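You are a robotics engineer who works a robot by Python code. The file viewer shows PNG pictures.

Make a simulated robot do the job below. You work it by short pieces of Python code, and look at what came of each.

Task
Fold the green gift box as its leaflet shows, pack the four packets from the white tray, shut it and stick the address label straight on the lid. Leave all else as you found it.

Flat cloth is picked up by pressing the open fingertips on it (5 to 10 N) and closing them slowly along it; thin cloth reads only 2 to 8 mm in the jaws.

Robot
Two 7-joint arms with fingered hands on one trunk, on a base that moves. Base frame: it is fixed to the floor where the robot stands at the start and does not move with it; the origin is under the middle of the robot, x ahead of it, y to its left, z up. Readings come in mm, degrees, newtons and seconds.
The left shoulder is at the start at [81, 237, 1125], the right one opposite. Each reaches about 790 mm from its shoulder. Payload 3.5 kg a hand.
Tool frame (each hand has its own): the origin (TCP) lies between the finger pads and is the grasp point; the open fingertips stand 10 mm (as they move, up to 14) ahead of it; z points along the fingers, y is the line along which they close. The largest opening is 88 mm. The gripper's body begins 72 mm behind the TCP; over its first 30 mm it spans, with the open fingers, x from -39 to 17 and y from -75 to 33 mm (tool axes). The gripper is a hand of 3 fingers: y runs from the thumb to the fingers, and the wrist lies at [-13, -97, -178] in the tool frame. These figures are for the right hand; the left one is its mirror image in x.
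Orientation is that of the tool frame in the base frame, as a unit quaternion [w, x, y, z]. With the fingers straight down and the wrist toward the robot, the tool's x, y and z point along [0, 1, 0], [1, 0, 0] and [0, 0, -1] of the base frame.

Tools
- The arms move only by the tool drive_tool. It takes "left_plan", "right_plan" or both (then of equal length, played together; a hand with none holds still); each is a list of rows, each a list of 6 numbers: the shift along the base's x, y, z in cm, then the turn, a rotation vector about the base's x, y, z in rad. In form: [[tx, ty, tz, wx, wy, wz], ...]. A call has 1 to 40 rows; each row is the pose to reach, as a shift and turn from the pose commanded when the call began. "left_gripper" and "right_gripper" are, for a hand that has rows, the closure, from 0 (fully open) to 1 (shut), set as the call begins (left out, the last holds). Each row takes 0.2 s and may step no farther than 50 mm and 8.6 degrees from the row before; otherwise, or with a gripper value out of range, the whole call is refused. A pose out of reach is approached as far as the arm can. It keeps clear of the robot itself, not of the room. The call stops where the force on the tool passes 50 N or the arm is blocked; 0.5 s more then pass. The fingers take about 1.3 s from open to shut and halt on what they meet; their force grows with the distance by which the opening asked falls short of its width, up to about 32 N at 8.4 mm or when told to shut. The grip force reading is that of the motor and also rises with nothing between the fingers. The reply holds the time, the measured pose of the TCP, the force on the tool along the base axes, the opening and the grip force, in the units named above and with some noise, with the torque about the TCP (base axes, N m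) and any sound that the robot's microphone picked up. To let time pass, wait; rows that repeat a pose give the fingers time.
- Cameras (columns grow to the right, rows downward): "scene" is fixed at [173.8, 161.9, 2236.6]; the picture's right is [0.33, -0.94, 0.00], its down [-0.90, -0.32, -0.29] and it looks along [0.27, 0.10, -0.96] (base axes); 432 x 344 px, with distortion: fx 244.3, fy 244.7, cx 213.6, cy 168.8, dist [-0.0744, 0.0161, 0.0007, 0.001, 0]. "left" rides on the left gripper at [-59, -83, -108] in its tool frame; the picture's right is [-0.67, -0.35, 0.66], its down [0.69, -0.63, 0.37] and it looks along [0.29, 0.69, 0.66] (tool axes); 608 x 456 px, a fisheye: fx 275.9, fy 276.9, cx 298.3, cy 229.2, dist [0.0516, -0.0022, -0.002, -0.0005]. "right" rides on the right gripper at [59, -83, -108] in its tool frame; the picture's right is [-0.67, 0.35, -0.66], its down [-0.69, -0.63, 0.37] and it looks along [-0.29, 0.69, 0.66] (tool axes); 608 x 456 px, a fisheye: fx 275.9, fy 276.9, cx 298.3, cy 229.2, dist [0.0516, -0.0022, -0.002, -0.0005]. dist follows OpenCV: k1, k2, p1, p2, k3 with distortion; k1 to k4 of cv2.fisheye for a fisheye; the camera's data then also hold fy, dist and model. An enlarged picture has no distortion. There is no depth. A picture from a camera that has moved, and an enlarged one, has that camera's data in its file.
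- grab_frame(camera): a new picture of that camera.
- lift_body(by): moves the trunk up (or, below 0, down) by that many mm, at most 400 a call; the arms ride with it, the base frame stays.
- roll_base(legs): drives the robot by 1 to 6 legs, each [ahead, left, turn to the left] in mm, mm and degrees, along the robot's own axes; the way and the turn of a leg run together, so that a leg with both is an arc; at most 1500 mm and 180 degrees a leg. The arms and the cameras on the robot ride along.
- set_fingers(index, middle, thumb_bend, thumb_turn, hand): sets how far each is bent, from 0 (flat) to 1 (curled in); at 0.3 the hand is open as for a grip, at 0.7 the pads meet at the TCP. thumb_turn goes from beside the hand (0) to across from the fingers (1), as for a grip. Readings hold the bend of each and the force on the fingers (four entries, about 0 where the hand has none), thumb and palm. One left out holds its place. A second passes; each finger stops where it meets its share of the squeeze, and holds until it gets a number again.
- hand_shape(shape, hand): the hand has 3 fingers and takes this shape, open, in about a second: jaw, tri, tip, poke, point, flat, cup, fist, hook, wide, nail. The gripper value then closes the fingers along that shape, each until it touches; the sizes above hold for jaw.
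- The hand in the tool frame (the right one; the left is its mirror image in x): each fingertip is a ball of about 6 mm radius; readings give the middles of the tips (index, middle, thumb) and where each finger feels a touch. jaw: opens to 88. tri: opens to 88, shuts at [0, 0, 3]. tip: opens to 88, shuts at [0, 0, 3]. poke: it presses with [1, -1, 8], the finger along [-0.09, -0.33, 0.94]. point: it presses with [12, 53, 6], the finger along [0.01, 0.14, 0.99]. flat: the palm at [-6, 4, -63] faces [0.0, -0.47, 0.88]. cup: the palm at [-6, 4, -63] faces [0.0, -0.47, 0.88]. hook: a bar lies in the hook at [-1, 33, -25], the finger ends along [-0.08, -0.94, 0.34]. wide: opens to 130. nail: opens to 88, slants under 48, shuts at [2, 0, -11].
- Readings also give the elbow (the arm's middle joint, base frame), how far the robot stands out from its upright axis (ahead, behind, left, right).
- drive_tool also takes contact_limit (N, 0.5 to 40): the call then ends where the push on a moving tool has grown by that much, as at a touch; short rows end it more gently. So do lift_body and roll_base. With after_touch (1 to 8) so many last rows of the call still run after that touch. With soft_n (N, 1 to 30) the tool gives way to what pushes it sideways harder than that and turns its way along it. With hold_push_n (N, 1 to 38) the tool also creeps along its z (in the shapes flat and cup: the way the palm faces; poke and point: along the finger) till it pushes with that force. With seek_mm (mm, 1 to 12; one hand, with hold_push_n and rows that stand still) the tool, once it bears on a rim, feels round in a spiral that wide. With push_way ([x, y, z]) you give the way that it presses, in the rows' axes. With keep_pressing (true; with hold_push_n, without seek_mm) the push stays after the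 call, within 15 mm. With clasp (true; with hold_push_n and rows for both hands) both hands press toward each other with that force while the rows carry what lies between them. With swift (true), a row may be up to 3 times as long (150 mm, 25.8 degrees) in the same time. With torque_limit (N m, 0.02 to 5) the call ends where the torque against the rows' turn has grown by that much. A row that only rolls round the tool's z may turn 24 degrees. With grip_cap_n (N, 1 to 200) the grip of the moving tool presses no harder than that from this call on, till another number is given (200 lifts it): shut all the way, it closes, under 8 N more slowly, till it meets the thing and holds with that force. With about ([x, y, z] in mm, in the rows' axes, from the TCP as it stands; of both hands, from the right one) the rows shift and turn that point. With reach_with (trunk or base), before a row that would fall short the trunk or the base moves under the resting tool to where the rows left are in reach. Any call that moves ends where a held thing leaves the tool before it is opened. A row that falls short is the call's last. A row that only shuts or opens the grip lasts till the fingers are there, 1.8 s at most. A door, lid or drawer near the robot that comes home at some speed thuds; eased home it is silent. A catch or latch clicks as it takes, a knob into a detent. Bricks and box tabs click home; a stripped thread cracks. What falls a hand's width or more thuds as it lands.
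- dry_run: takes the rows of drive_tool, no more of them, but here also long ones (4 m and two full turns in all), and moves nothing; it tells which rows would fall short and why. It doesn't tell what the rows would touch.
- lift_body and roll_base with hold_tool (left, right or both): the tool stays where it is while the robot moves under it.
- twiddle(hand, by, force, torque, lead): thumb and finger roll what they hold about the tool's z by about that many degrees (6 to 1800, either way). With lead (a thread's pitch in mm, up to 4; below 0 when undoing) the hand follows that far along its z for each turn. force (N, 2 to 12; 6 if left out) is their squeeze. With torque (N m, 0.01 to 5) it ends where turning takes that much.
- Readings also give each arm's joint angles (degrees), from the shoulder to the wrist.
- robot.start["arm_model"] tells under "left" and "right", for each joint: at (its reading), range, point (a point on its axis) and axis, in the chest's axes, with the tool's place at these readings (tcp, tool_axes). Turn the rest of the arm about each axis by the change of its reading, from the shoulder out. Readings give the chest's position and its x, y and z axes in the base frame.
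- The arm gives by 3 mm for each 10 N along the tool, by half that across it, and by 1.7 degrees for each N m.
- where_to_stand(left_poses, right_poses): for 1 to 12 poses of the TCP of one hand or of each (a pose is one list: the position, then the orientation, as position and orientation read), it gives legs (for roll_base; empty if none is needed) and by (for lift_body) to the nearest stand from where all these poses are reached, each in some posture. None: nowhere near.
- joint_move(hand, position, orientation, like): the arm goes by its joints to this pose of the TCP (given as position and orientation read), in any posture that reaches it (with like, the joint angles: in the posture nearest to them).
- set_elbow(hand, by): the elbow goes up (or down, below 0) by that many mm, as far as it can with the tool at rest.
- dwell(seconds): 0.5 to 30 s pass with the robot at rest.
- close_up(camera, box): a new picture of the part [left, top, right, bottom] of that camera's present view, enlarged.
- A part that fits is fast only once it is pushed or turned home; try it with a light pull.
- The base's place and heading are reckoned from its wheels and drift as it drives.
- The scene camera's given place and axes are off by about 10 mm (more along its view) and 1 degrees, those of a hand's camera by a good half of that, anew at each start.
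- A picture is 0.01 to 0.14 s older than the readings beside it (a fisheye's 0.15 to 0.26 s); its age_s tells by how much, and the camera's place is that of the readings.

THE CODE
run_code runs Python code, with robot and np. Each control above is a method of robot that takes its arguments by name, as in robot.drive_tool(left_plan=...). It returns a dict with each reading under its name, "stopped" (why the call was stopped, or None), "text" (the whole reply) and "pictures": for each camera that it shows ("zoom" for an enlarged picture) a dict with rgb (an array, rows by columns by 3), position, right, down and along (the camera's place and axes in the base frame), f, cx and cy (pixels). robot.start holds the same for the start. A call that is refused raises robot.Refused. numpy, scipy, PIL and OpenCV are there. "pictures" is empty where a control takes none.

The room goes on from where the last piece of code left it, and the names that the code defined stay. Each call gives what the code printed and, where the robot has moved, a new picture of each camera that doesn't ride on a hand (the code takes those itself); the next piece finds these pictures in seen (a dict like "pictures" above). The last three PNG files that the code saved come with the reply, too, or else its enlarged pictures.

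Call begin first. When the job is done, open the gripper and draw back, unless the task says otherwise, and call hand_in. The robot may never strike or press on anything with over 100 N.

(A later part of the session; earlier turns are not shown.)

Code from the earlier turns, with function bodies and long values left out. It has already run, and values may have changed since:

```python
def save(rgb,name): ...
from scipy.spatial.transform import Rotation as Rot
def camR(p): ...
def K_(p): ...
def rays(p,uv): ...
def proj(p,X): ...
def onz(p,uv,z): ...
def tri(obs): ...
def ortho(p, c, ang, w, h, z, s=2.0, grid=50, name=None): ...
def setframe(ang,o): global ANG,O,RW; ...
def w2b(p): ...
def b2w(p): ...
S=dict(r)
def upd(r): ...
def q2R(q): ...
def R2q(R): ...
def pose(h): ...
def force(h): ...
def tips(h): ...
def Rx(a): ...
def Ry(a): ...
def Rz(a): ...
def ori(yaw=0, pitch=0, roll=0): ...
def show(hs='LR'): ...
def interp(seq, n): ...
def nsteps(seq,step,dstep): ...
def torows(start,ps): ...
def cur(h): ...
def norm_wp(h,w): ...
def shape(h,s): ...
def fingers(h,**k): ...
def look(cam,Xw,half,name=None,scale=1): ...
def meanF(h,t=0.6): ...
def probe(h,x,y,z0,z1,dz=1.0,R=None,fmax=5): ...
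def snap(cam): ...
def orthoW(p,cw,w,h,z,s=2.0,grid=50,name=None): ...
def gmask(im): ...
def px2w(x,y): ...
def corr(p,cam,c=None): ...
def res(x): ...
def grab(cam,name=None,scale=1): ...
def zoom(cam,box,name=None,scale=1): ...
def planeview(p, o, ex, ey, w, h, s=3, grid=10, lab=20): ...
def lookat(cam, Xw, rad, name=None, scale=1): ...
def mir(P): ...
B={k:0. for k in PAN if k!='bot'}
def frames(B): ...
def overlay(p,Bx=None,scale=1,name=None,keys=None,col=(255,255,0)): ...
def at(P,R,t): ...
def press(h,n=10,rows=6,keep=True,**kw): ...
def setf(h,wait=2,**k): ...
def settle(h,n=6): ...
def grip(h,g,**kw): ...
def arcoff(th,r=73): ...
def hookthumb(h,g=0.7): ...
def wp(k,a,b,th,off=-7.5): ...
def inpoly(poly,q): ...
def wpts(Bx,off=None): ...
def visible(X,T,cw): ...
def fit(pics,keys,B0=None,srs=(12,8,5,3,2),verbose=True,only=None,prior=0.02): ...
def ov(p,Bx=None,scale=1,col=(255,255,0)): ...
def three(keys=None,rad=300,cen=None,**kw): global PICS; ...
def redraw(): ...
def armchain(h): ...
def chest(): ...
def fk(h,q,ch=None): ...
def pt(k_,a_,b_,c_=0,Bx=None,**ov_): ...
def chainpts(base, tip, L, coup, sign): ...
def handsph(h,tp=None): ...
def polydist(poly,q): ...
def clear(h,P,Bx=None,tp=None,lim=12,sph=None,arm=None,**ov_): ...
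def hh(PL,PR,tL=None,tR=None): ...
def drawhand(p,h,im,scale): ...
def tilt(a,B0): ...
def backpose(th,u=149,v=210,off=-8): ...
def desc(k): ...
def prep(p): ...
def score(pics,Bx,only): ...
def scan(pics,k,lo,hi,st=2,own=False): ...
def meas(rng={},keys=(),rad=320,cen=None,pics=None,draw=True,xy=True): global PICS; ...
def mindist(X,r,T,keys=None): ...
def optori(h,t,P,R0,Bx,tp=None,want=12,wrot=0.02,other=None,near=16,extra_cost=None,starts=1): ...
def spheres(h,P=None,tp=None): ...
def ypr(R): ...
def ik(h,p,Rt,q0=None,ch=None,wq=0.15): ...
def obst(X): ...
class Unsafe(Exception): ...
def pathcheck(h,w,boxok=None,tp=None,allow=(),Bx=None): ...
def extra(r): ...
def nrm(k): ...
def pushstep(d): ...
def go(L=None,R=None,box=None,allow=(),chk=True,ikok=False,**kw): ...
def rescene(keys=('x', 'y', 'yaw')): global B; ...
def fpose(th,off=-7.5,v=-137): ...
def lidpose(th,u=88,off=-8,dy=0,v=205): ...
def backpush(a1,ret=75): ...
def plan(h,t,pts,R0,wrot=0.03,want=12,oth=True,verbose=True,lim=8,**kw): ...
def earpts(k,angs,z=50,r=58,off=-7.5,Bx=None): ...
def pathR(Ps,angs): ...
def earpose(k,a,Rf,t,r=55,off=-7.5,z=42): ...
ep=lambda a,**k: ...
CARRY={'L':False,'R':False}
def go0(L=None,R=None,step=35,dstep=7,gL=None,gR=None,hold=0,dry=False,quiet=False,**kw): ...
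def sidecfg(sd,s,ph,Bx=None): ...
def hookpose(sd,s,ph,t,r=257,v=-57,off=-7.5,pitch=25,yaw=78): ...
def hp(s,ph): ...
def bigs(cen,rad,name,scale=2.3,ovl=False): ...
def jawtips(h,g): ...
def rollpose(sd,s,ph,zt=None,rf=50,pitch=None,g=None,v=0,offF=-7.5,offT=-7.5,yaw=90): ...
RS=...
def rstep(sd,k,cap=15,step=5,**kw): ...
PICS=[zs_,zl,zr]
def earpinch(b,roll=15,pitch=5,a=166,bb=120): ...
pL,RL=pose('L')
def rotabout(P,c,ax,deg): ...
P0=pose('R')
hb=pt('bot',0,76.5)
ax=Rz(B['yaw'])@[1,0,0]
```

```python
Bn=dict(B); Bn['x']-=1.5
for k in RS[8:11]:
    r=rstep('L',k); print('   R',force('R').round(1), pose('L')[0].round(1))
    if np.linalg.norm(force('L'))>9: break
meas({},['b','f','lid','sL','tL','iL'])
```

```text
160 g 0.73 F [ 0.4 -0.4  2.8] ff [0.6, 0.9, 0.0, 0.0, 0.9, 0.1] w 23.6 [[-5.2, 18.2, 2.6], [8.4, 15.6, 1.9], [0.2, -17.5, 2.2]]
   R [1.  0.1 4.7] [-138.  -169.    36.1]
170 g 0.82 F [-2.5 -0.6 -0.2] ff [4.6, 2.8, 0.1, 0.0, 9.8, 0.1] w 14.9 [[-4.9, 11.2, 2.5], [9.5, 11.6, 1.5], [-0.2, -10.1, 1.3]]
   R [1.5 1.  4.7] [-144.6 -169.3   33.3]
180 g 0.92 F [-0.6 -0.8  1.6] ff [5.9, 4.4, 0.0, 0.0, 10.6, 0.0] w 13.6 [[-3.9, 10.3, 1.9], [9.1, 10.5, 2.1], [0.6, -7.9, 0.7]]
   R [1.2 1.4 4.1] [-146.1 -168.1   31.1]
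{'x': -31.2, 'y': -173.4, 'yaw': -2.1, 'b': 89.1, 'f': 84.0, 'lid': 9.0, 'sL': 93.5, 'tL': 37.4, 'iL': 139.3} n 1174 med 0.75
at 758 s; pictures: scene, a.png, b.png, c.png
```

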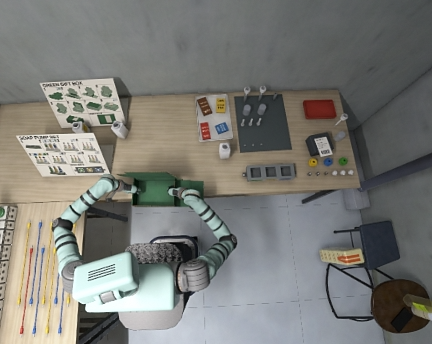

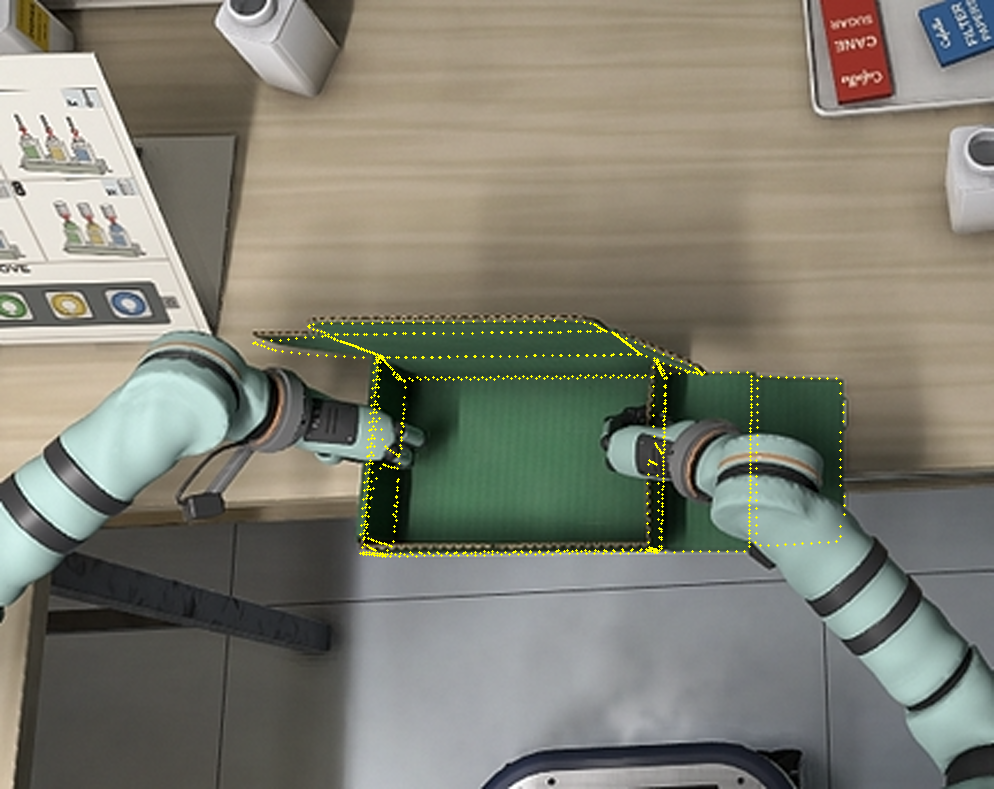

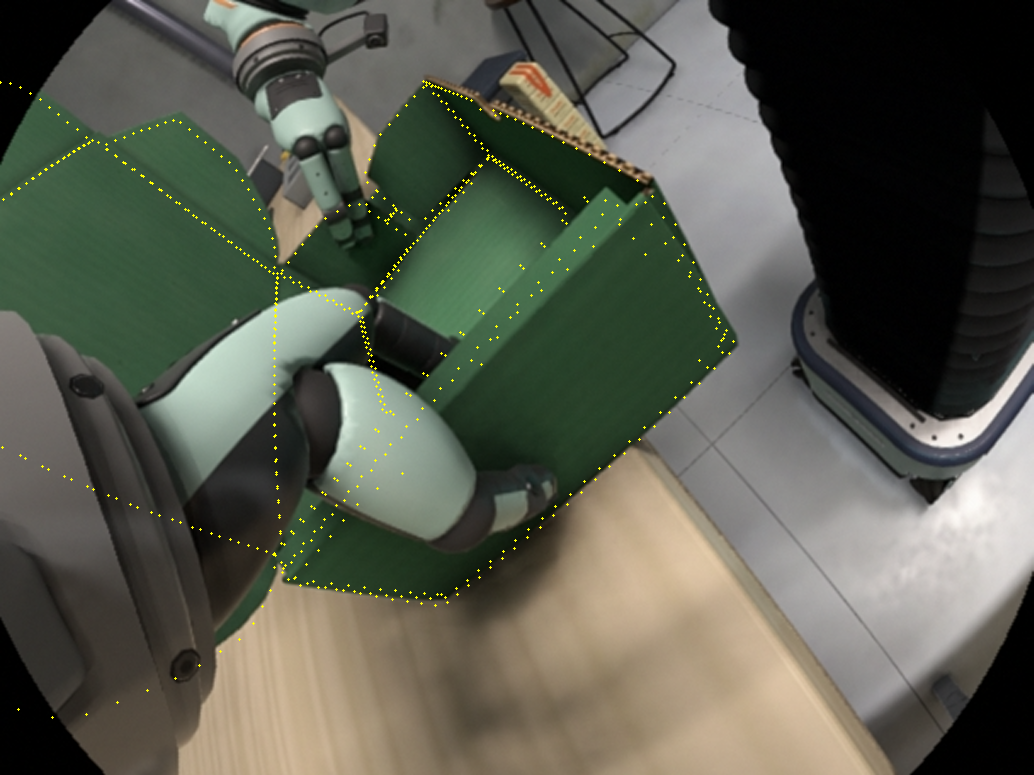

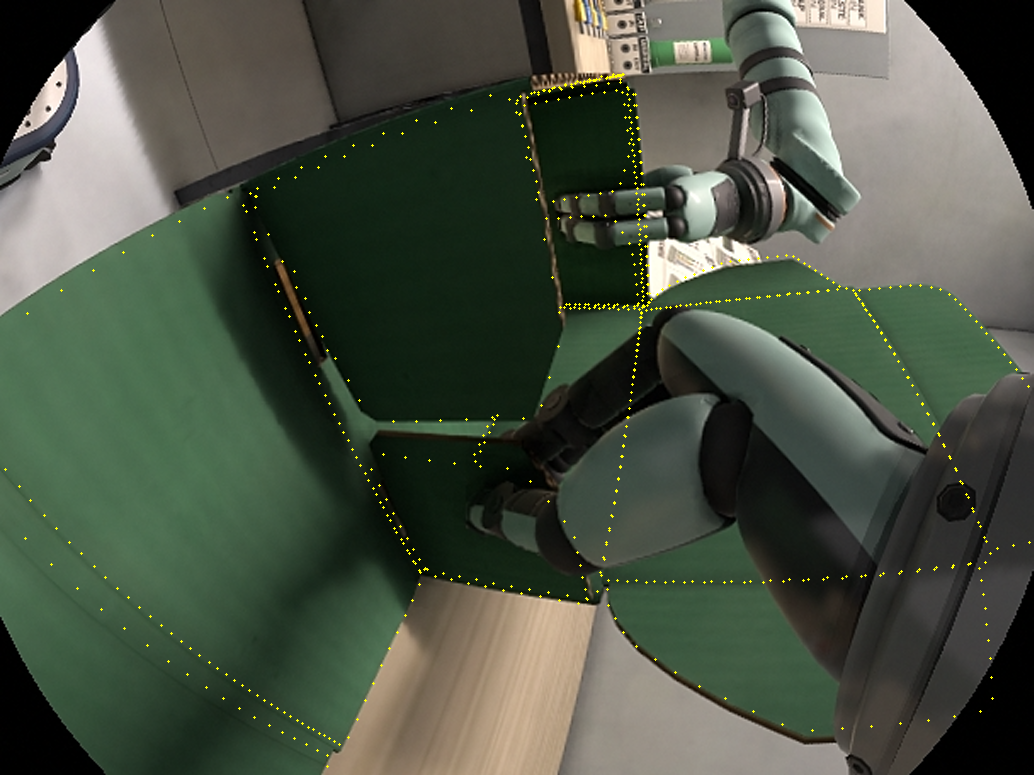

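```python
r=go(L=(None,None),gL=1.0,hold=6,box=True,grip_cap_n=25); print(r['text'])
cf=pt('sL',-191,-74,0)
z=lookat('left',cf,30,'a.png',1.5); z=lookat('right',cf,35,'b.png',1.5); bigs(pt('bot',-100,0,20),110,'c.png')
```

```text
L p [-146.6 -169.4   29.8] y [ 1.   -0.04 -0.03] z [-0.03 -0.   -1.  ] F [-1.6 -0.8  1.1] w 10.5 gf 25.3 ff [11.5, 7.4, 0.1, 0.0, 20.1, 0.0] el [-444. -356.  215.] q [ 49  45 -49  94 110 -79 -25]
time_s: 759.1
left_position: [287.2, 644.3, 879.8]
left_orientation: [-0.012, 0.985, 0.175, -0.005]
left_force: [-1.4, 1.2, 1.1]
left_mean force: [-0.96, 0.5, 1.57]
left_ft_torque: [-0.01, 0.01, -0.02]
left_grip_width: 10.5
left_grasp_force: 25.3
left_shape: jaw
left_bend: [0.69, 0.68, 0.66, 1.0]
left_finger forces: [11.5, 7.4, 0.1, 0.0, 20.1, 0.0]
left_fingertips: [[-4.5, 8.7, 1.8], [9.7, 9.8, 1.5], [-0.4, -6.7, 0.9]]
left_touch: [[-4.8, 6.7, 1.4], [10.4, 5.7, 1.7], [-0.2, -2.7, 1.3]]
left_joint angles: [49.4, 45.1, -48.7, 94.2, 110.2, -78.9, -25.1]
left_elbow: [0.4, 847.0, 1065.3]
right_position: [388.8, 442.7, 896.8]
right_orientation: [0.283, -0.175, 0.939, 0.089]
right_force: [2.9, 0.2, 5.1]
right_mean force: [1.96, -1.11, 4.71]
right_ft_torque: [0.04, 0.0, -0.05]
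right_grip_width: 0.0
right_grasp_force: 24.8
right_shape: jaw
right_bend: [0.7, 0.71, 0.69, 1.0]
right_finger forces: [18.5, 5.2, 0.0, 0.0, 25.4, 0.0]
right_fingertips: [[4.6, 1.5, 3.0], [-6.0, 2.1, 3.6], [0.1, -7.2, 2.3]]
right_touch: [[4.2, -0.3, 3.4], [-7.5, -2.0, 2.3], [0.3, -3.7, 3.0]]
right_joint angles: [22.7, 34.3, -24.2, 113.1, 73.2, -70.1, -41.4]
right_elbow: [204.6, 70.3, 965.6]
left joints allow a turn about the tool's z of: [210.0, -150.0]
trunk travel left (down, up): [-278.0, 176.0]
robot x, y, heading: [-88.8, 372.3, 22.3]
stands out: [526.0, 265.0, 479.0, 465.0]
chest position: [-93.1, 370.0, 1202.7]
chest axes: [[0.9229, 0.3754, -0.0857], [-0.3768, 0.9263, 0.0], [0.0794, 0.0323, 0.9963]]
at 759 s; pictures: scene, a.png, b.png, c.png
```

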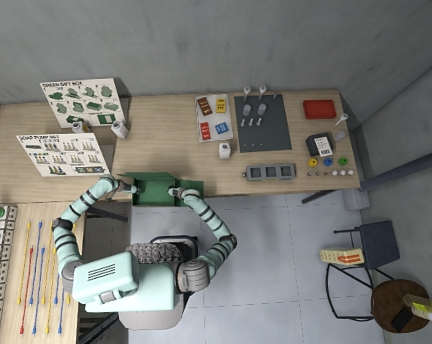

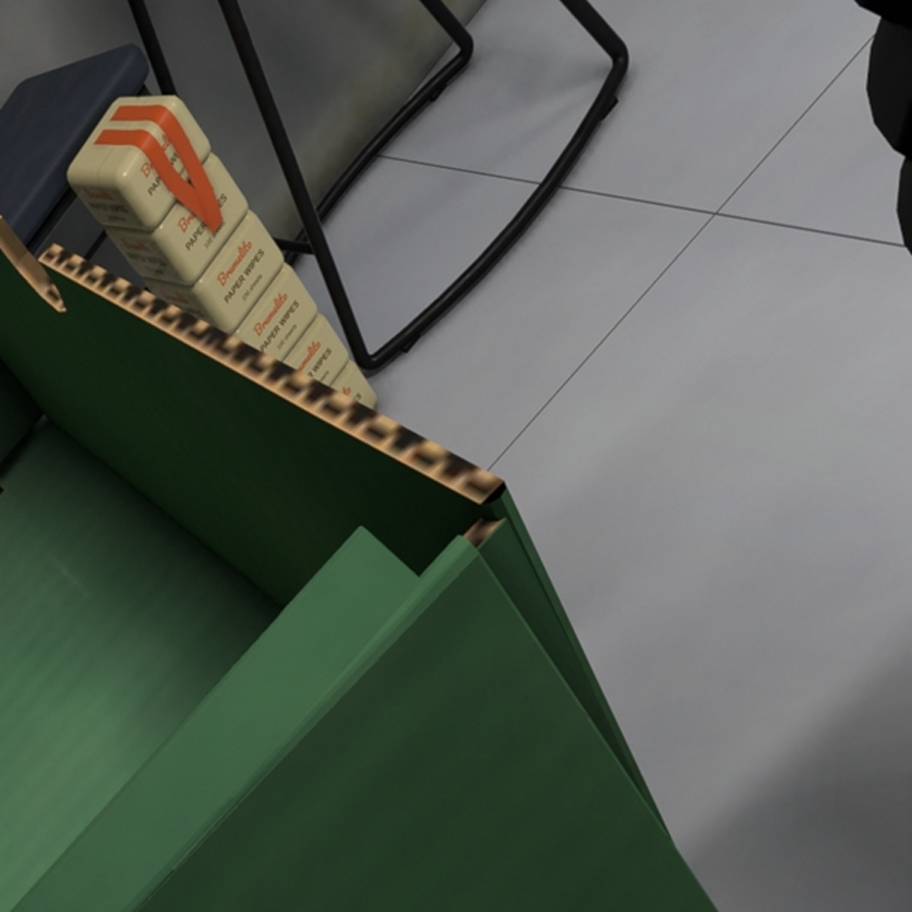

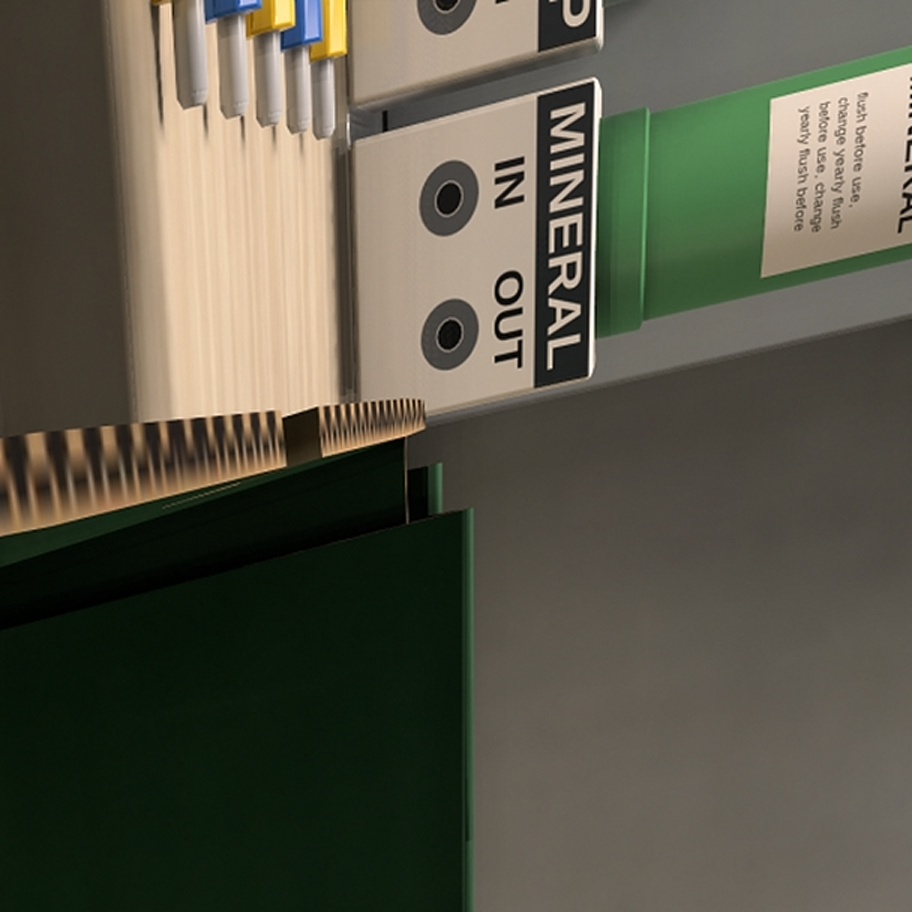

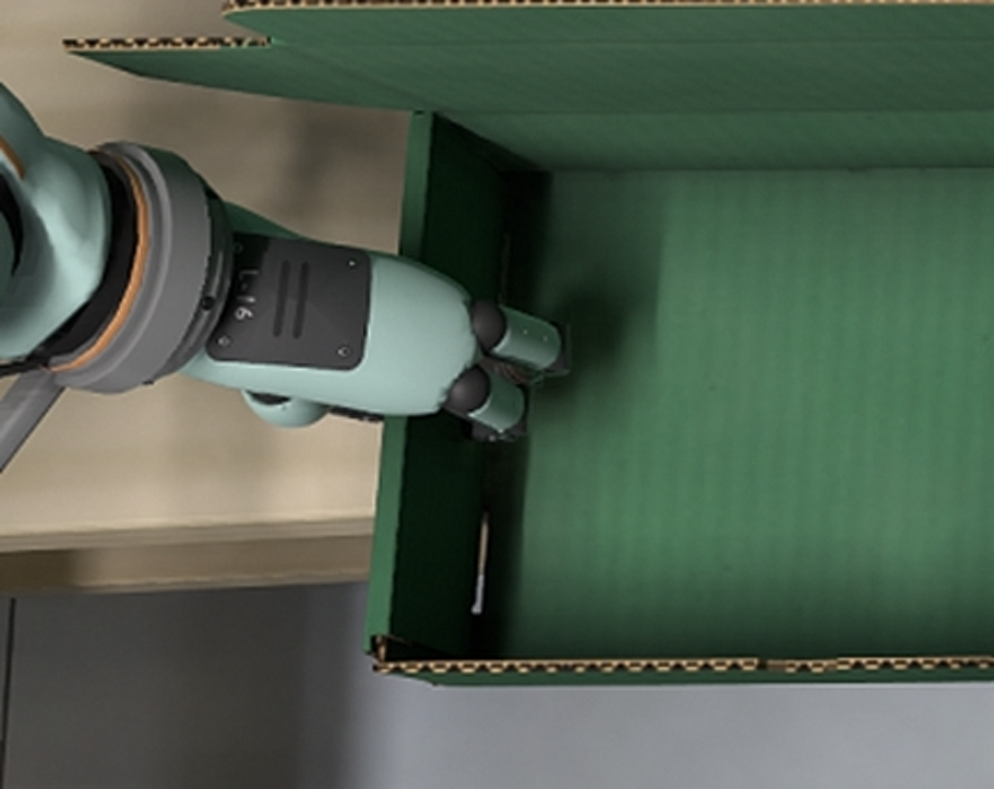

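```python
B.update(sL=90.5,tL=45,iL=135)
pL,RL=pose('L')
PLn=(pL+Rz(B['yaw'])@[0,-42,0],RL)
print('L',clear('L',PLn,lim=15))
tp=jawtips('R',0.97)
for v in (15,25,35):
  for roll in (15,25,35):
    for pitch in (0,12):
        R=Rz(B['yaw'])@Rx(roll)@Rz(-B['yaw'])@ori(90+B['yaw'],pitch)
        P=at(pt('bot',-114,v,84),R,[0,0,3]); q,e,er,J=ik('R',*P,None)
        print(v,roll,pitch,q.round(),round(e),{k:v_ for k,v_ in clear('R',P,tp=tp,arm=J,lim=18).items() if k[:2] not in('sL','tL','iL','eB')},hh(PLn,P))
```

```text
L {'eFL:midT': -4, 'eFL:ixT': -3, 'sL:thT': -2, 'iL:ixT': -1, 'iL:midT': 0, 'sL:ixT': 2, 'sL:th': 2, 'iL:thT': 2, 'eFL:thT': 4, 'sL:midT': 4, 'eFL:ix': 6, 'sL:thb': 6, 'tL:thb': 6, 'iL:th': 6, 'eFL:mid': 7, 'eFL:th': 8, 'iL:ix': 8, 'iL:thb': 9, 'tL:th': 10, 'iL:mid': 11, 'eFL:thb': 12, 'sL:ix': 12, 'sL:mid': 14}
15 15 0 [ 53.   5. -38.  87.  71. -91.  -6.] 0 {} (-3, np.str_('flange'), np.str_('palm'))
15 15 12 [ 47.   8. -35.  90.  75. -79. -18.] 0 {} (5, np.str_('palm'), np.str_('ix'))
15 25 0 [ 47.   3. -37.  94.  59. -90. -10.] 0 {} (-7, np.str_('palm'), np.str_('ix'))
15 25 12 [ 42.   7. -35.  95.  64. -76. -23.] 0 {} (-2, np.str_('palm'), np.str_('ix'))
15 35 0 [ 41.   1. -38.  99.  46. -86. -16.] 0 {} (-13, np.str_('palm'), np.str_('ix'))
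15 35 12 [ 38.   6. -36. 100.  54. -72. -30.] 0 {} (-9, np.str_('palm'), np.str_('ix'))
25 15 0 [ 54.   5. -37.  85.  72. -90.  -8.] 0 {'lid:flange': 13, 'tuck:flange': 13, 'tuck:wrist': 15, 'tuck:fore': 17} (2, np.str_('flange'), np.str_('ix'))
25 15 12 [ 48.   8. -34.  87.  76. -79. -20.] 0 {'lid:flange': 12, 'tuck:wrist': 13, 'tuck:flange': 14, 'lid:wrist': 15, 'tuck:fore': 15} (13, np.str_('flange'), np.str_('ix'))
25 25 0 [ 48.   4. -37.  91.  59. -88. -11.] 0 {} (-1, np.str_('flange'), np.str_('palm'))
25 25 12 [ 44.   7. -35.  93.  65. -75. -25.] 0 {} (6, np.str_('palm'), np.str_('ix'))
25 35 0 [ 42.   2. -38.  97.  46. -84. -17.] 0 {} (-9, np.str_('palm'), np.str_('ix'))
25 35 12 [ 39.   6. -36.  97.  55. -71. -31.] 0 {} (-3, np.str_('palm'), np.str_('ix'))
35 15 0 [ 55.   5. -37.  82.  72. -89. -10.] 0 {'lid:flange': 3, 'tuck:flange': 4, 'tuck:wrist': 5, 'tuck:fore': 8, 'lid:wrist': 13, 'lid:palm': 17} (7, np.str_('flange'), np.str_('palm'))
35 15 12 [ 49.   8. -34.  84.  77. -78. -22.] 0 {'lid:flange': 2, 'tuck:wrist': 3, 'tuck:flange': 4, 'lid:wrist': 5, 'tuck:fore': 5, 'lid:fore': 11, 'lid:palm': 16} (18, np.str_('flange'), np.str_('ix'))
35 25 0 [ 49.   4. -37.  89.  60. -87. -13.] 0 {} (3, np.str_('flange'), np.str_('palm'))
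35 25 12 [ 45.   7. -34.  90.  66. -74. -26.] 0 {} (14, np.str_('flange'), np.str_('ix'))
35 35 0 [ 43.   2. -37.  94.  47. -83. -18.] 0 {} (-3, np.str_('palm'), np.str_('palm'))
35 35 12 [ 40.   6. -35.  95.  56. -70. -32.] 0 {} (5, np.str_('palm'), np.str_('ix'))
at 759 s; pictures: none, as the robot has not moved
```

```python
tp=jawtips('R',0.8); tF=tp[:2].mean(0)
for v in (20,30):
  for roll in (10,18,26):
    for pitch in (25,35,45):
        R=Rz(B['yaw'])@Rx(roll)@Rz(-B['yaw'])@ori(90+B['yaw'],pitch)
        P=at(pt('bot',-113.5,v,82),R,tF); q,e,er,J=ik('R',*P,None)
        print(v,roll,pitch,q.round(),round(e),{k:v_ for k,v_ in clear('R',P,tp=tp,arm=J,lim=18).items() if k[:2] not in('sL','tL','iL','eB')},hh(PLn,P))
```

```text
20 10 25 [ 42.  10. -30.  86.  90. -71. -35.] 0 {'lid:wrist': 5, 'lid:fore': 7, 'lid:flange': 8, 'tuck:wrist': 8, 'tuck:fore': 10} (18, np.str_('palm'), np.str_('ix'))
20 10 35 [ 38.   8. -25.  82.  98. -69. -49.] 0 {'lid:wrist': 4, 'lid:fore': 6, 'lid:flange': 7, 'lR:wrist': 10, 'lR:fore': 12} (20, np.str_('palm'), np.str_('ix'))
20 10 45 [ 35.   3. -19.  76. 108. -73. -62.] 0 {'lid:wrist': 3, 'lR:wrist': 4, 'lid:fore': 5, 'lid:flange': 7, 'lR:fore': 7, 'eFR:fore': 11, 'f:fore': 14} (21, np.str_('palm'), np.str_('ix'))
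20 18 25 [ 40.  10. -31.  90.  84. -68. -40.] 0 {} (14, np.str_('palm'), np.str_('ix'))
20 18 35 [ 36.   8. -26.  85.  95. -67. -55.] 0 {'lid:flange': 16, 'lid:wrist': 16} (16, np.str_('palm'), np.str_('ix'))
20 18 45 [ 34.   4. -20.  78. 107. -71. -69.] 0 {'eFR:fore': 10, 'lid:wrist': 10, 'lR:wrist': 10, 'lid:flange': 12, 'lid:fore': 12, 'lR:fore': 13, 'f:fore': 14} (17, np.str_('palm'), np.str_('ix'))
20 26 25 [ 37.  11. -32.  93.  78. -64. -45.] 0 {} (8, np.str_('palm'), np.str_('ix'))
20 26 35 [ 34.   8. -26.  88.  92. -63. -63.] 0 {'f:cam': 14} (11, np.str_('palm'), np.str_('ix'))
20 26 45 [ 32.   3. -19.  80. 105. -71. -77.] 0 {'eFR:fore': 8, 'f:fore': 10, 'lid:wrist': 17, 'lR:wrist': 17} (14, np.str_('palm'), np.str_('ix'))
30 10 25 [ 43.  10. -29.  83.  91. -72. -37.] 0 {'lid:wrist': -5, 'lid:flange': -2, 'lid:fore': -2, 'tuck:wrist': -1, 'tuck:fore': 1, 'lR:wrist': 13, 'lid:palm': 14, 'lR:fore': 16} (28, np.str_('palm'), np.str_('ix'))
30 10 35 [ 39.   7. -24.  79.  99. -70. -50.] 0 {'lid:wrist': -6, 'lid:fore': -4, 'lid:flange': -3, 'lR:wrist': 1, 'lR:fore': 4, 'lid:palm': 13} (29, np.str_('palm'), np.str_('ix'))
30 10 45 [ 37.   3. -17.  73. 109. -74. -63.] 0 {'lid:wrist': -7, 'lid:fore': -5, 'lR:wrist': -5, 'lid:flange': -3, 'lR:fore': -3, 'eFR:fore': 11, 'lid:palm': 13, 'f:fore': 15} (31, np.str_('palm'), np.str_('ix'))
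30 18 25 [ 41.  10. -30.  87.  85. -68. -41.] 0 {'lid:flange': 10, 'lid:wrist': 12, 'lid:fore': 14, 'tuck:wrist': 14, 'tuck:fore': 17} (23, np.str_('palm'), np.str_('ix'))
30 18 35 [ 37.   7. -25.  82.  96. -67. -57.] 0 {'lid:wrist': 6, 'lid:flange': 7, 'lid:fore': 8, 'lR:wrist': 11, 'lR:fore': 14} (25, np.str_('palm'), np.str_('ix'))
30 18 45 [ 35.   2. -17.  75. 107. -73. -70.] 0 {'lid:wrist': 0, 'lR:wrist': 1, 'lid:fore': 2, 'lid:flange': 3, 'lR:fore': 4, 'eFR:fore': 10, 'f:fore': 13, 'lid:palm': 18} (27, np.str_('palm'), np.str_('ix'))
30 26 25 [ 38.  10. -31.  90.  79. -64. -47.] 0 {} (17, np.str_('palm'), np.str_('ix'))
30 26 35 [ 35.   7. -25.  85.  93. -64. -64.] 0 {'lid:flange': 16, 'lid:wrist': 18} (20, np.str_('palm'), np.str_('ix'))
30 26 45 [ 34.   2. -17.  77. 106. -72. -78.] 0 {'lid:wrist': 7, 'lid:flange': 8, 'lR:wrist': 8, 'eFR:fore': 9, 'lid:fore': 9, 'lR:fore': 10, 'f:fore': 11} (23, np.str_('palm'), np.str_('ix'))
at 759 s; pictures: none, as the robot has not moved
```

```python
go(L=(None,None),gL=0.86,hold=4,box=True,grip_cap_n=7)
pL,RL=pose('L'); PLn=(pL+Rz(B['yaw'])@[0.5,-40,0],RL)
go(L=PLn,box=True,step=6,hold=2); print(S['left_fingertips'])
go(L=(None,None),gL=1.0,hold=6,box=True,grip_cap_n=7); print(S['left_fingertips'])
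go(R=(None,None),gR=0.7,hold=4,box=True)
p,R=pose('R')
go(R=(p+[0,-8,60],R),box=['eBR','eFR'],step=15)
meas({},['b','f','lid','sL','eBR','eFR'])
```

```text
L p [-146.3 -169.1   29.3] y [ 1.   -0.04 -0.03] z [-0.03 -0.   -1.  ] F [-0.6  0.4  0.4] w 12.9 gf 4.8 ff [2.0, 0.9, 0.0, 0.1, 3.0, 0.0] el [-440. -359.  216.] q [ 49  45 -49  94 110 -79 -25]
  > stopped in row 5 (left hand): the held thing left the tool; the commanded pose is now the measured one
L p [-147.1 -209.7   28.3] y [ 1.   -0.04 -0.03] z [-0.03 -0.   -1.  ] F [ 1.5  1.  -0.5] w 11.1 gf 0.1 ff [1.3, 0.0, 0.0, 0.0, 0.1, 0.0] el [-458. -378.  209.] q [ 45  49 -49 104 106 -76 -20]
[[-4.7, 12.0, 3.0], [10.6, 13.2, 2.5], [0.9, -12.9, 2.7]]
L p [-147.6 -209.7   28.2] y [ 1.   -0.04 -0.03] z [-0.03 -0.   -1.  ] F [ 0.1 -0.1 -0.3] w 6.8 gf 6.5 ff [4.0, 1.6, 0.1, 0.0, 5.9, 0.0] el [-458. -378.  209.] q [ 45  49 -49 104 106 -76 -20]
[[-4.7, 10.6, 4.0], [9.0, 10.3, 3.3], [0.2, -7.7, 1.9]]
R p [  77.9 -153.9   44.9] y [-1.    0.    0.07] z [-0.05  0.56 -0.83] F [-0.3 -0.3  0. ] w 25.8 gf 0.0 ff [0.0, 0.1, 0.1, 0.0, 0.1, 0.0] el [ 352. -466.  118.] q [ 23  34 -24 113  73 -70 -41]
R p [  75.4 -160.7  106.1] y [-1.    0.    0.06] z [-0.05  0.57 -0.82] F [ 0.4 -0.4  0.2] w 25.8 gf 0.0 ff [0.0, 0.1, 0.0, 0.0, 0.1, 0.0] el [ 367. -444.  139.] q [ 28  38 -23 121  78 -78 -30]
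{'x': -30.6, 'y': -177.7, 'yaw': -0.1, 'b': 82.4, 'f': 83.4, 'lid': 18.5, 'sL': 90.4, 'eBR': 94.6, 'eFR': 94.3} n 1070 med 0.92
at 769 s; pictures: scene, a.png, b.png, c.png
```

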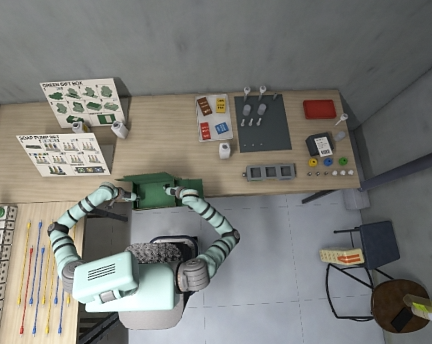

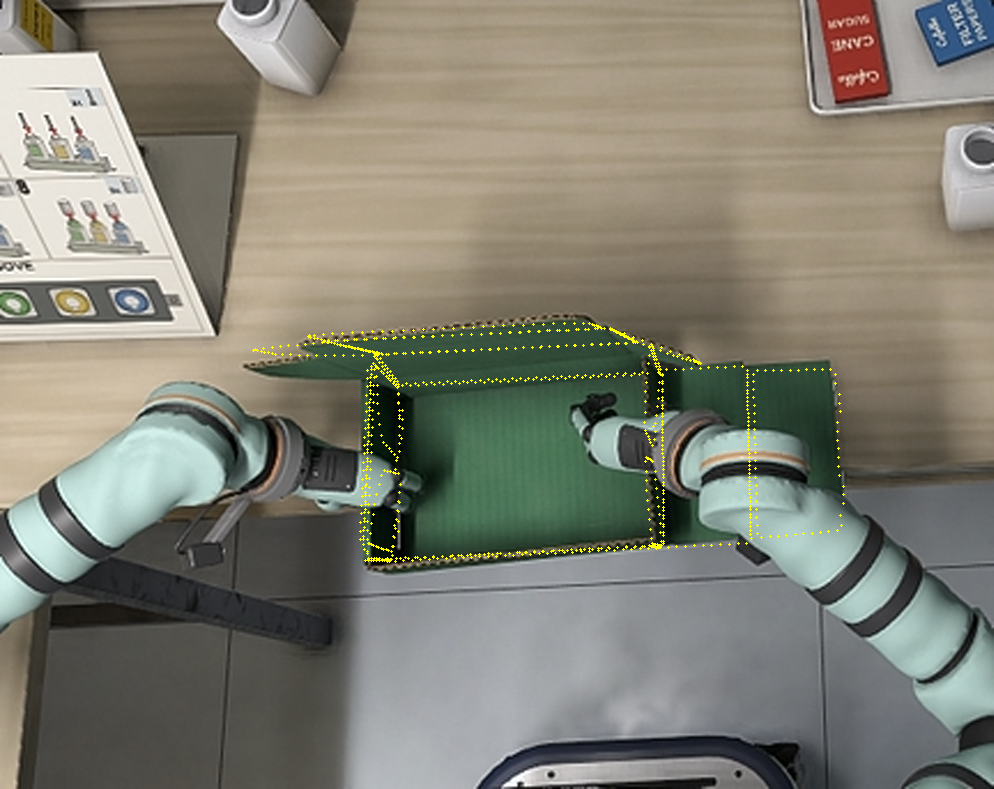

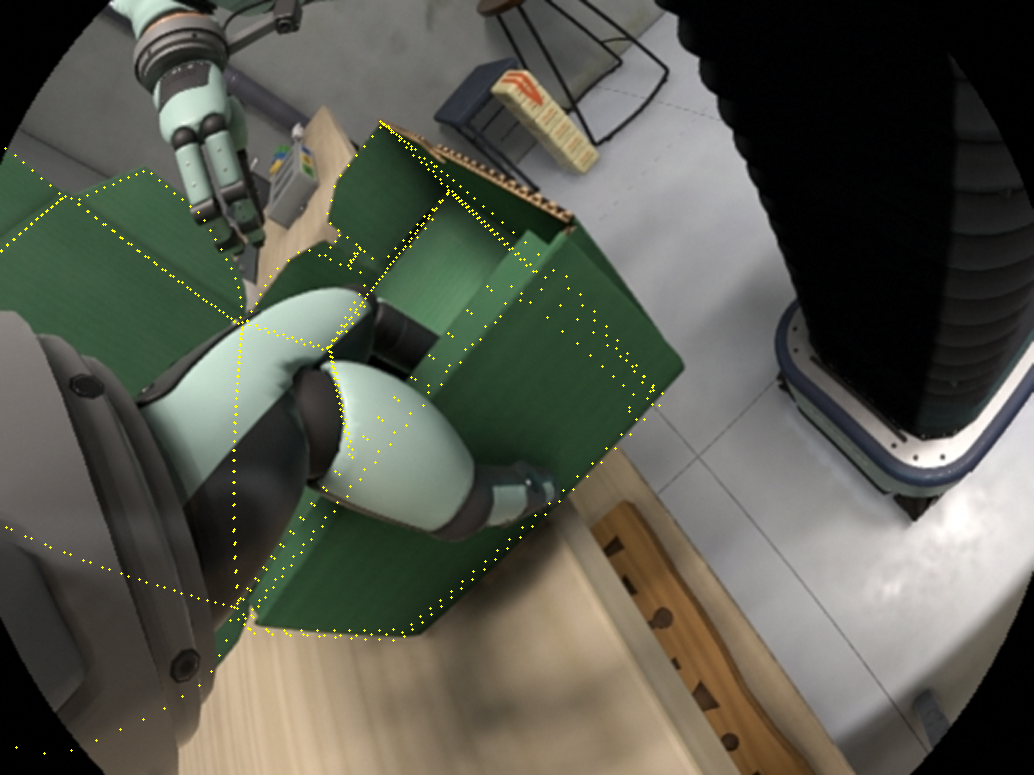

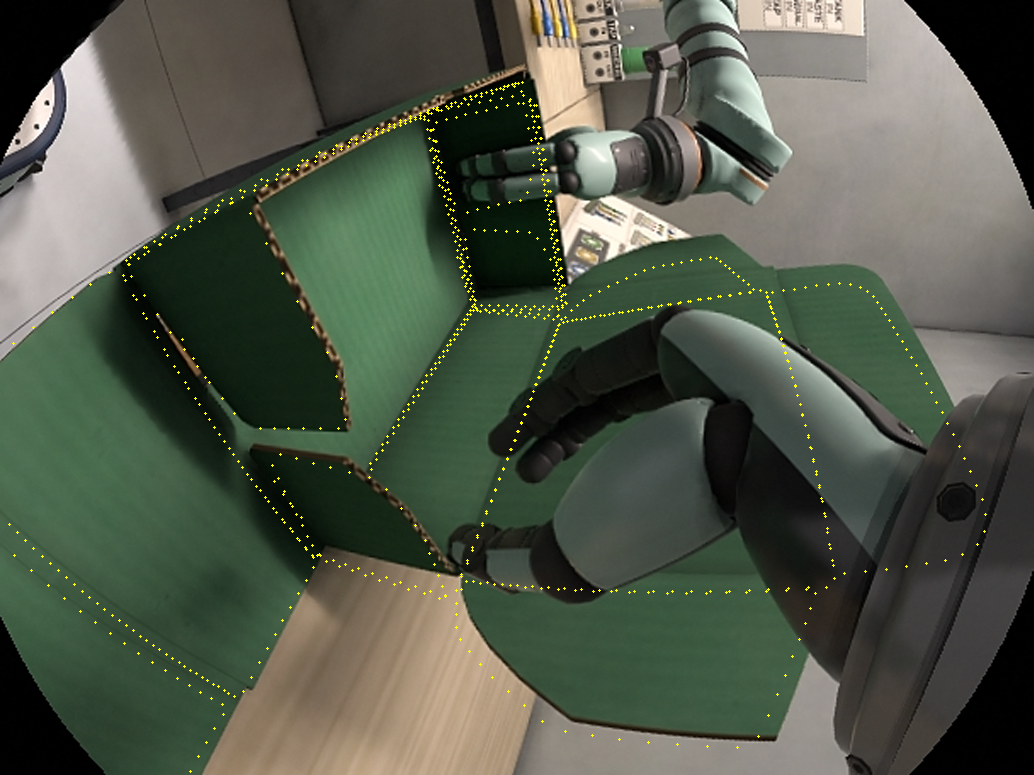

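```python
B.update(b=88,lid=9,yaw=2.5,y=-181,f=84)
meas({'yaw':(0,6,0.5),'y':(-188,-174,1),'b':(78,92)},['f','lid','sL','eFR','eBR'],draw=False)
meas({'b':(78,92)},['f','lid','sL','eFR','eBR','lL','lR'],pics=PICS,draw=False)
go(L=(None,None),gL=1.0,hold=4,box=True,grip_cap_n=18)
pL,RL=pose('L'); CARRY['L']=True
Bn={**B,'y':B['y']+8,'yaw':B['yaw']-3}
P=rotabout((pL,RL),np.array([B['x'],B['y'],0]),[0,0,1],-3); P=(P[0]+[0,12,0],P[1])
go(L=P,box=True,step=5,hold=2); CARRY['L']=False
B['y']+=12; B['yaw']-=3
meas({'yaw':(-4,4,0.5),'y':(-180,-164,1),'b':(78,92)},['f','lid','sL','eFR','eBR'])
```

```text
scan yaw 1.5 241.2 med 232.8
 scan y -181.0 241.2 med 216.1
 scan b 90.0 74.2 med 37.2
{'x': -32.3, 'y': -184.1, 'yaw': 3.1, 'b': 87.9, 'f': 88.2, 'lid': 10.3, 'sL': 93.0, 'eFR': 94.9, 'eBR': 91.6} n 1316 med 0.69
 scan b 88.0 86.5 med 57.5
{'x': -32.5, 'y': -184.3, 'yaw': 3.2, 'b': 88.3, 'f': 88.3, 'lid': 9.7, 'sL': 93.3, 'eFR': 94.9, 'eBR': 91.4, 'lL': -0.0, 'lR': 23.0} n 1328 med 0.7
L p [-147.4 -209.6   28.2] y [ 1.   -0.04 -0.03] z [-0.03 -0.   -1.  ] F [ 0.3 -0.2  0. ] w 4.7 gf 17.5 ff [11.4, 5.0, 0.0, 0.0, 16.5, 0.1] el [-464. -377.  213.] q [ 45  49 -49 104 106 -76 -20]
L p [-148.6 -192.3   27.3] y [ 1.   -0.09 -0.02] z [-0.02 -0.   -1.  ] F [ 0.2  0.4 -0.4] w 4.6 gf 18.0 ff [10.9, 5.8, 0.0, 0.1, 16.5, 0.0] el [-452. -367.  210.] q [ 47  47 -49  99 110 -78 -25]
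 scan yaw -3.0 251.6 med 222.0
 scan y -175.0 275.7 med 234.3
 scan b 88.0 77.2 med 41.9
{'x': -31.8, 'y': -176.3, 'yaw': -1.8, 'b': 89.7, 'f': 87.0, 'lid': 7.9, 'sL': 91.4, 'eFR': 94.8, 'eBR': 91.7} n 1362 med 0.83
at 771 s; pictures: scene, a.png, b.png, c.png
```

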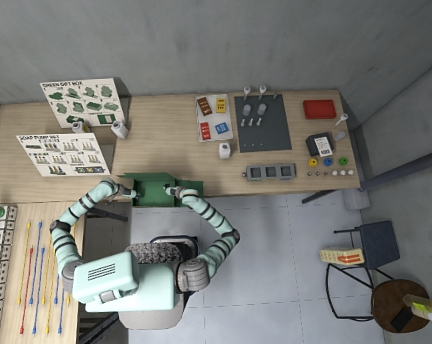

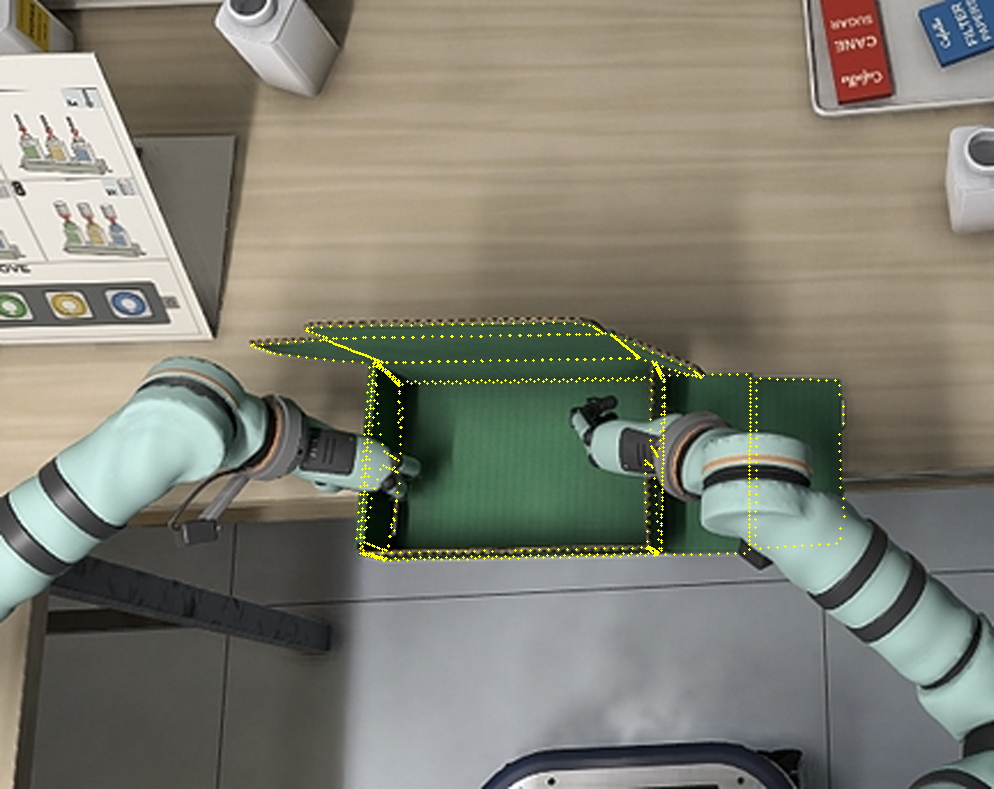

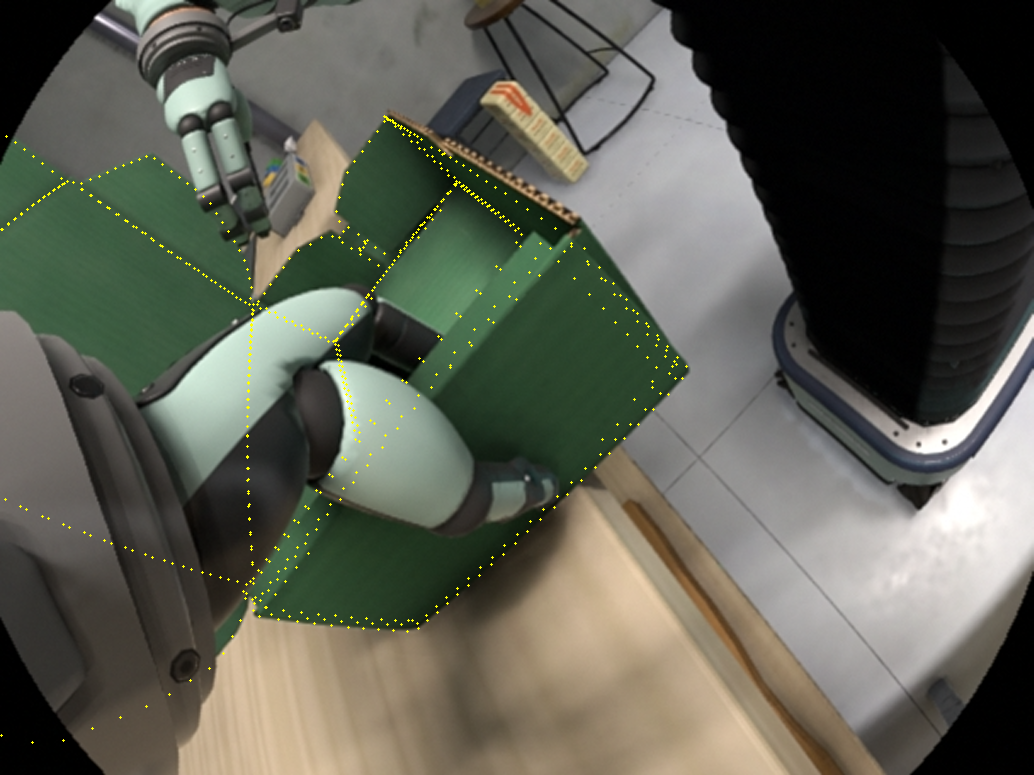

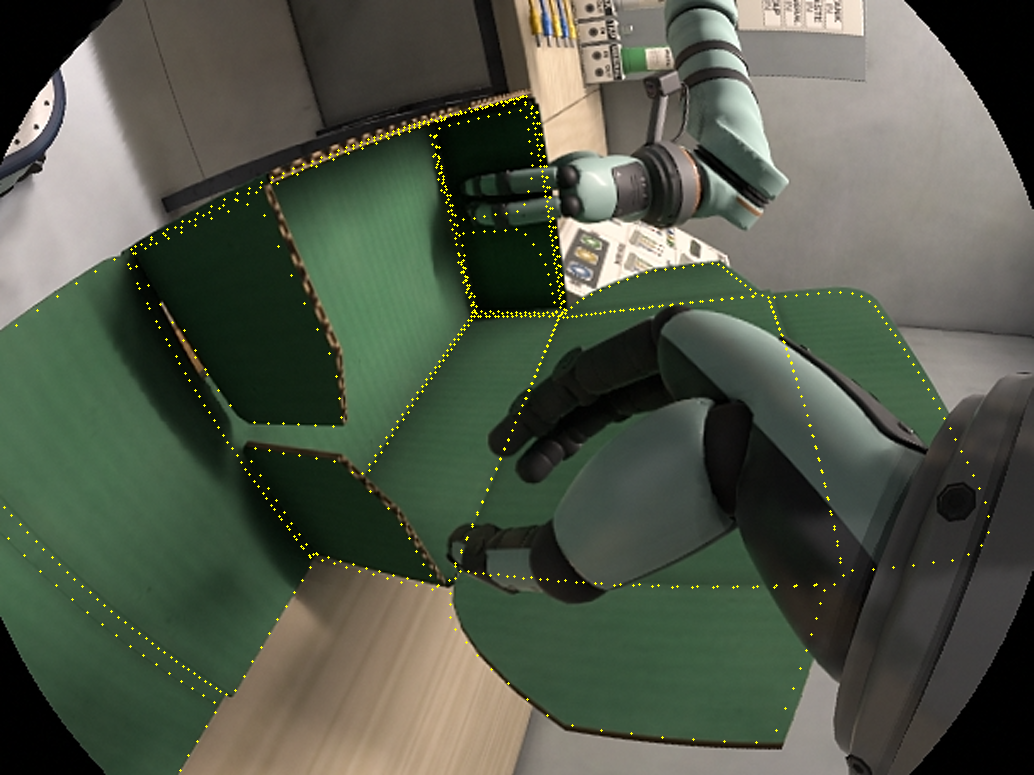

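```python
pL,RL=pose('L'); CARRY['L']=True
go(L=(pL+[0,12,0],RL),box=True,step=5,hold=2); CARRY['L']=False
B['y']+=10
meas({'yaw':(-5,3,0.5),'y':(-174,-160,1)},['b','f','lid','sL','eFR','eBR'],draw=False)
B.update(sL=90.5,tL=45,iL=135)
tp=jawtips('R',0.8); tF=tp[:2].mean(0); res=[]
for v in (30,40,50):
  for yaw in (90,75,60):
   for roll in (0,10,20,30):
    for pitch in (25,35,45):
        R=Rz(B['yaw'])@Rx(roll)@Rz(-B['yaw'])@ori(yaw+B['yaw'],pitch)
        P=at(pt('bot',-113.5,v,82),R,tF); q,e,er,J=ik('R',*P,None)
        c={k:v_ for k,v_ in clear('R',P,tp=tp,arm=J,lim=30).items() if k.split(':')[0] not in('sL','tL','iL','eBL','eFL')}
        h_=hh(pose('L'),P)
        res.append((min([h_[0]]+list(c.values())),v,yaw,roll,pitch,round(e),h_[0],list(c.items())[:2]))
for r_ in sorted(res,key=lambda a:-a[0])[:10]: print(r_)
```

```text
L p [-148.4 -181.6   26.8] y [ 1.   -0.09 -0.02] z [-0.02 -0.   -1.  ] F [ 0.1  0.5 -0.9] w 4.2 gf 18.5 ff [10.3, 6.5, 0.0, 0.0, 16.9, 0.0] el [-445. -361.  212.] q [ 48  46 -49  96 111 -79 -27]
 scan yaw -5.0 267.4 med 229.6
 scan y -170.0 303.8 med 250.8
{'x': -31.3, 'y': -170.2, 'yaw': -4.3, 'b': 89.3, 'f': 86.8, 'lid': 8.4, 'sL': 91.3, 'eFR': 94.5, 'eBR': 91.3} n 1433 med 0.83
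(14, 40, 75, 10, 25, 0, 14, [('lL:mid', 19), ('lL:midT', 19)])
(12, 40, 75, 0, 35, 0, 19, [('lid:flange', 12), ('lid:mid', 14)])
(12, 50, 75, 20, 25, 0, 16, [('lL:mid', 12), ('lL:midT', 12)])
(11, 40, 75, 10, 35, 0, 14, [('f:cam', 11), ('lL:mid', 20)])
(10, 30, 75, 0, 25, 0, 10, [('lid:flange', 15), ('lid:palm', 21)])
(10, 30, 75, 0, 35, 0, 10, [('lid:flange', 21), ('lid:mid', 24)])
(10, 50, 75, 10, 35, 0, 23, [('lL:mid', 10), ('lL:midT', 10)])
(9, 40, 60, 0, 25, 0, 9, [('lL:mid', 12), ('lid:mid', 14)])
(9, 40, 60, 0, 35, 0, 9, [('lid:mid', 15), ('lL:mid', 15)])
(9, 50, 90, 30, 25, 0, 10, [('lid:flange', 9), ('lL:midT', 12)])
at 773 s; pictures: scene, 1072_zoom.png
```

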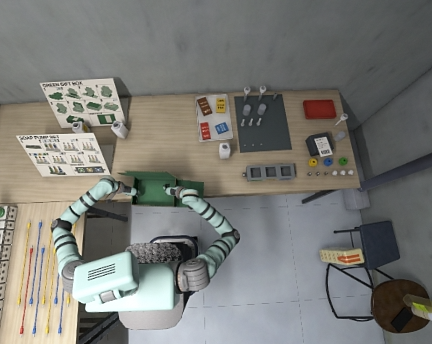

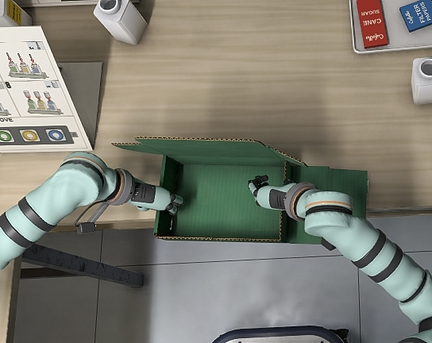

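```python
Rp=Rz(B['yaw'])@Rx(10)@Rz(-B['yaw'])@ori(75+B['yaw'],27)
def pp(u,z,v=42): return at(pt('bot',u,v,z),Rp,tF)
p,R=pose('R')
wp=[(p+[-30,-5,15],R),pp(-40,110,38),pp(-113,98)]
for w in wp: print(hh(pose('L'),w))
print(pathcheck('R',wp,None,tp=tp))
go(R=wp,gR=0.8,step=20,hold=2)
print(tips('R'),tips('L'))
c=pt('bot',-113,42,80)
lookat('left',c,50,'a.png',1.5); lookat('right',c,50,'b.png',1.5); bigs(c,110,'c.png')
```

```text
(126, np.str_('mid'), np.str_('ix'))
(47, np.str_('mid'), np.str_('ixT'))
(18, np.str_('palm'), np.str_('ix'))
({}, np.float64(0.0004116105058534351), {'tL:ixT': 11, 'iL:ixT': 11, 'tL:midT': 13, 'iL:midT': 13, 'lL:mid': 15})
R p [-126.  -127.6   94.5] y [-0.85  0.21  0.49] z [-0.42  0.3  -0.85] F [0.2 0.6 0.1] w 16.6 gf 0.1 ff [0.0, 0.0, 0.0, 0.0, 0.0, 0.0] el [ 226. -390.  118.] q [ 39  12 -32  94  70 -57 -19]
[[-140.6  -129.01   97.45]
 [-136.7  -114.61   99.46]
 [-114.21 -128.89   84.61]] [[-140.64 -188.03   24.05]
 [-138.63 -172.05   24.16]
 [-155.88 -181.16   24.86]]
at 776 s; pictures: scene, a.png, b.png, c.png
```

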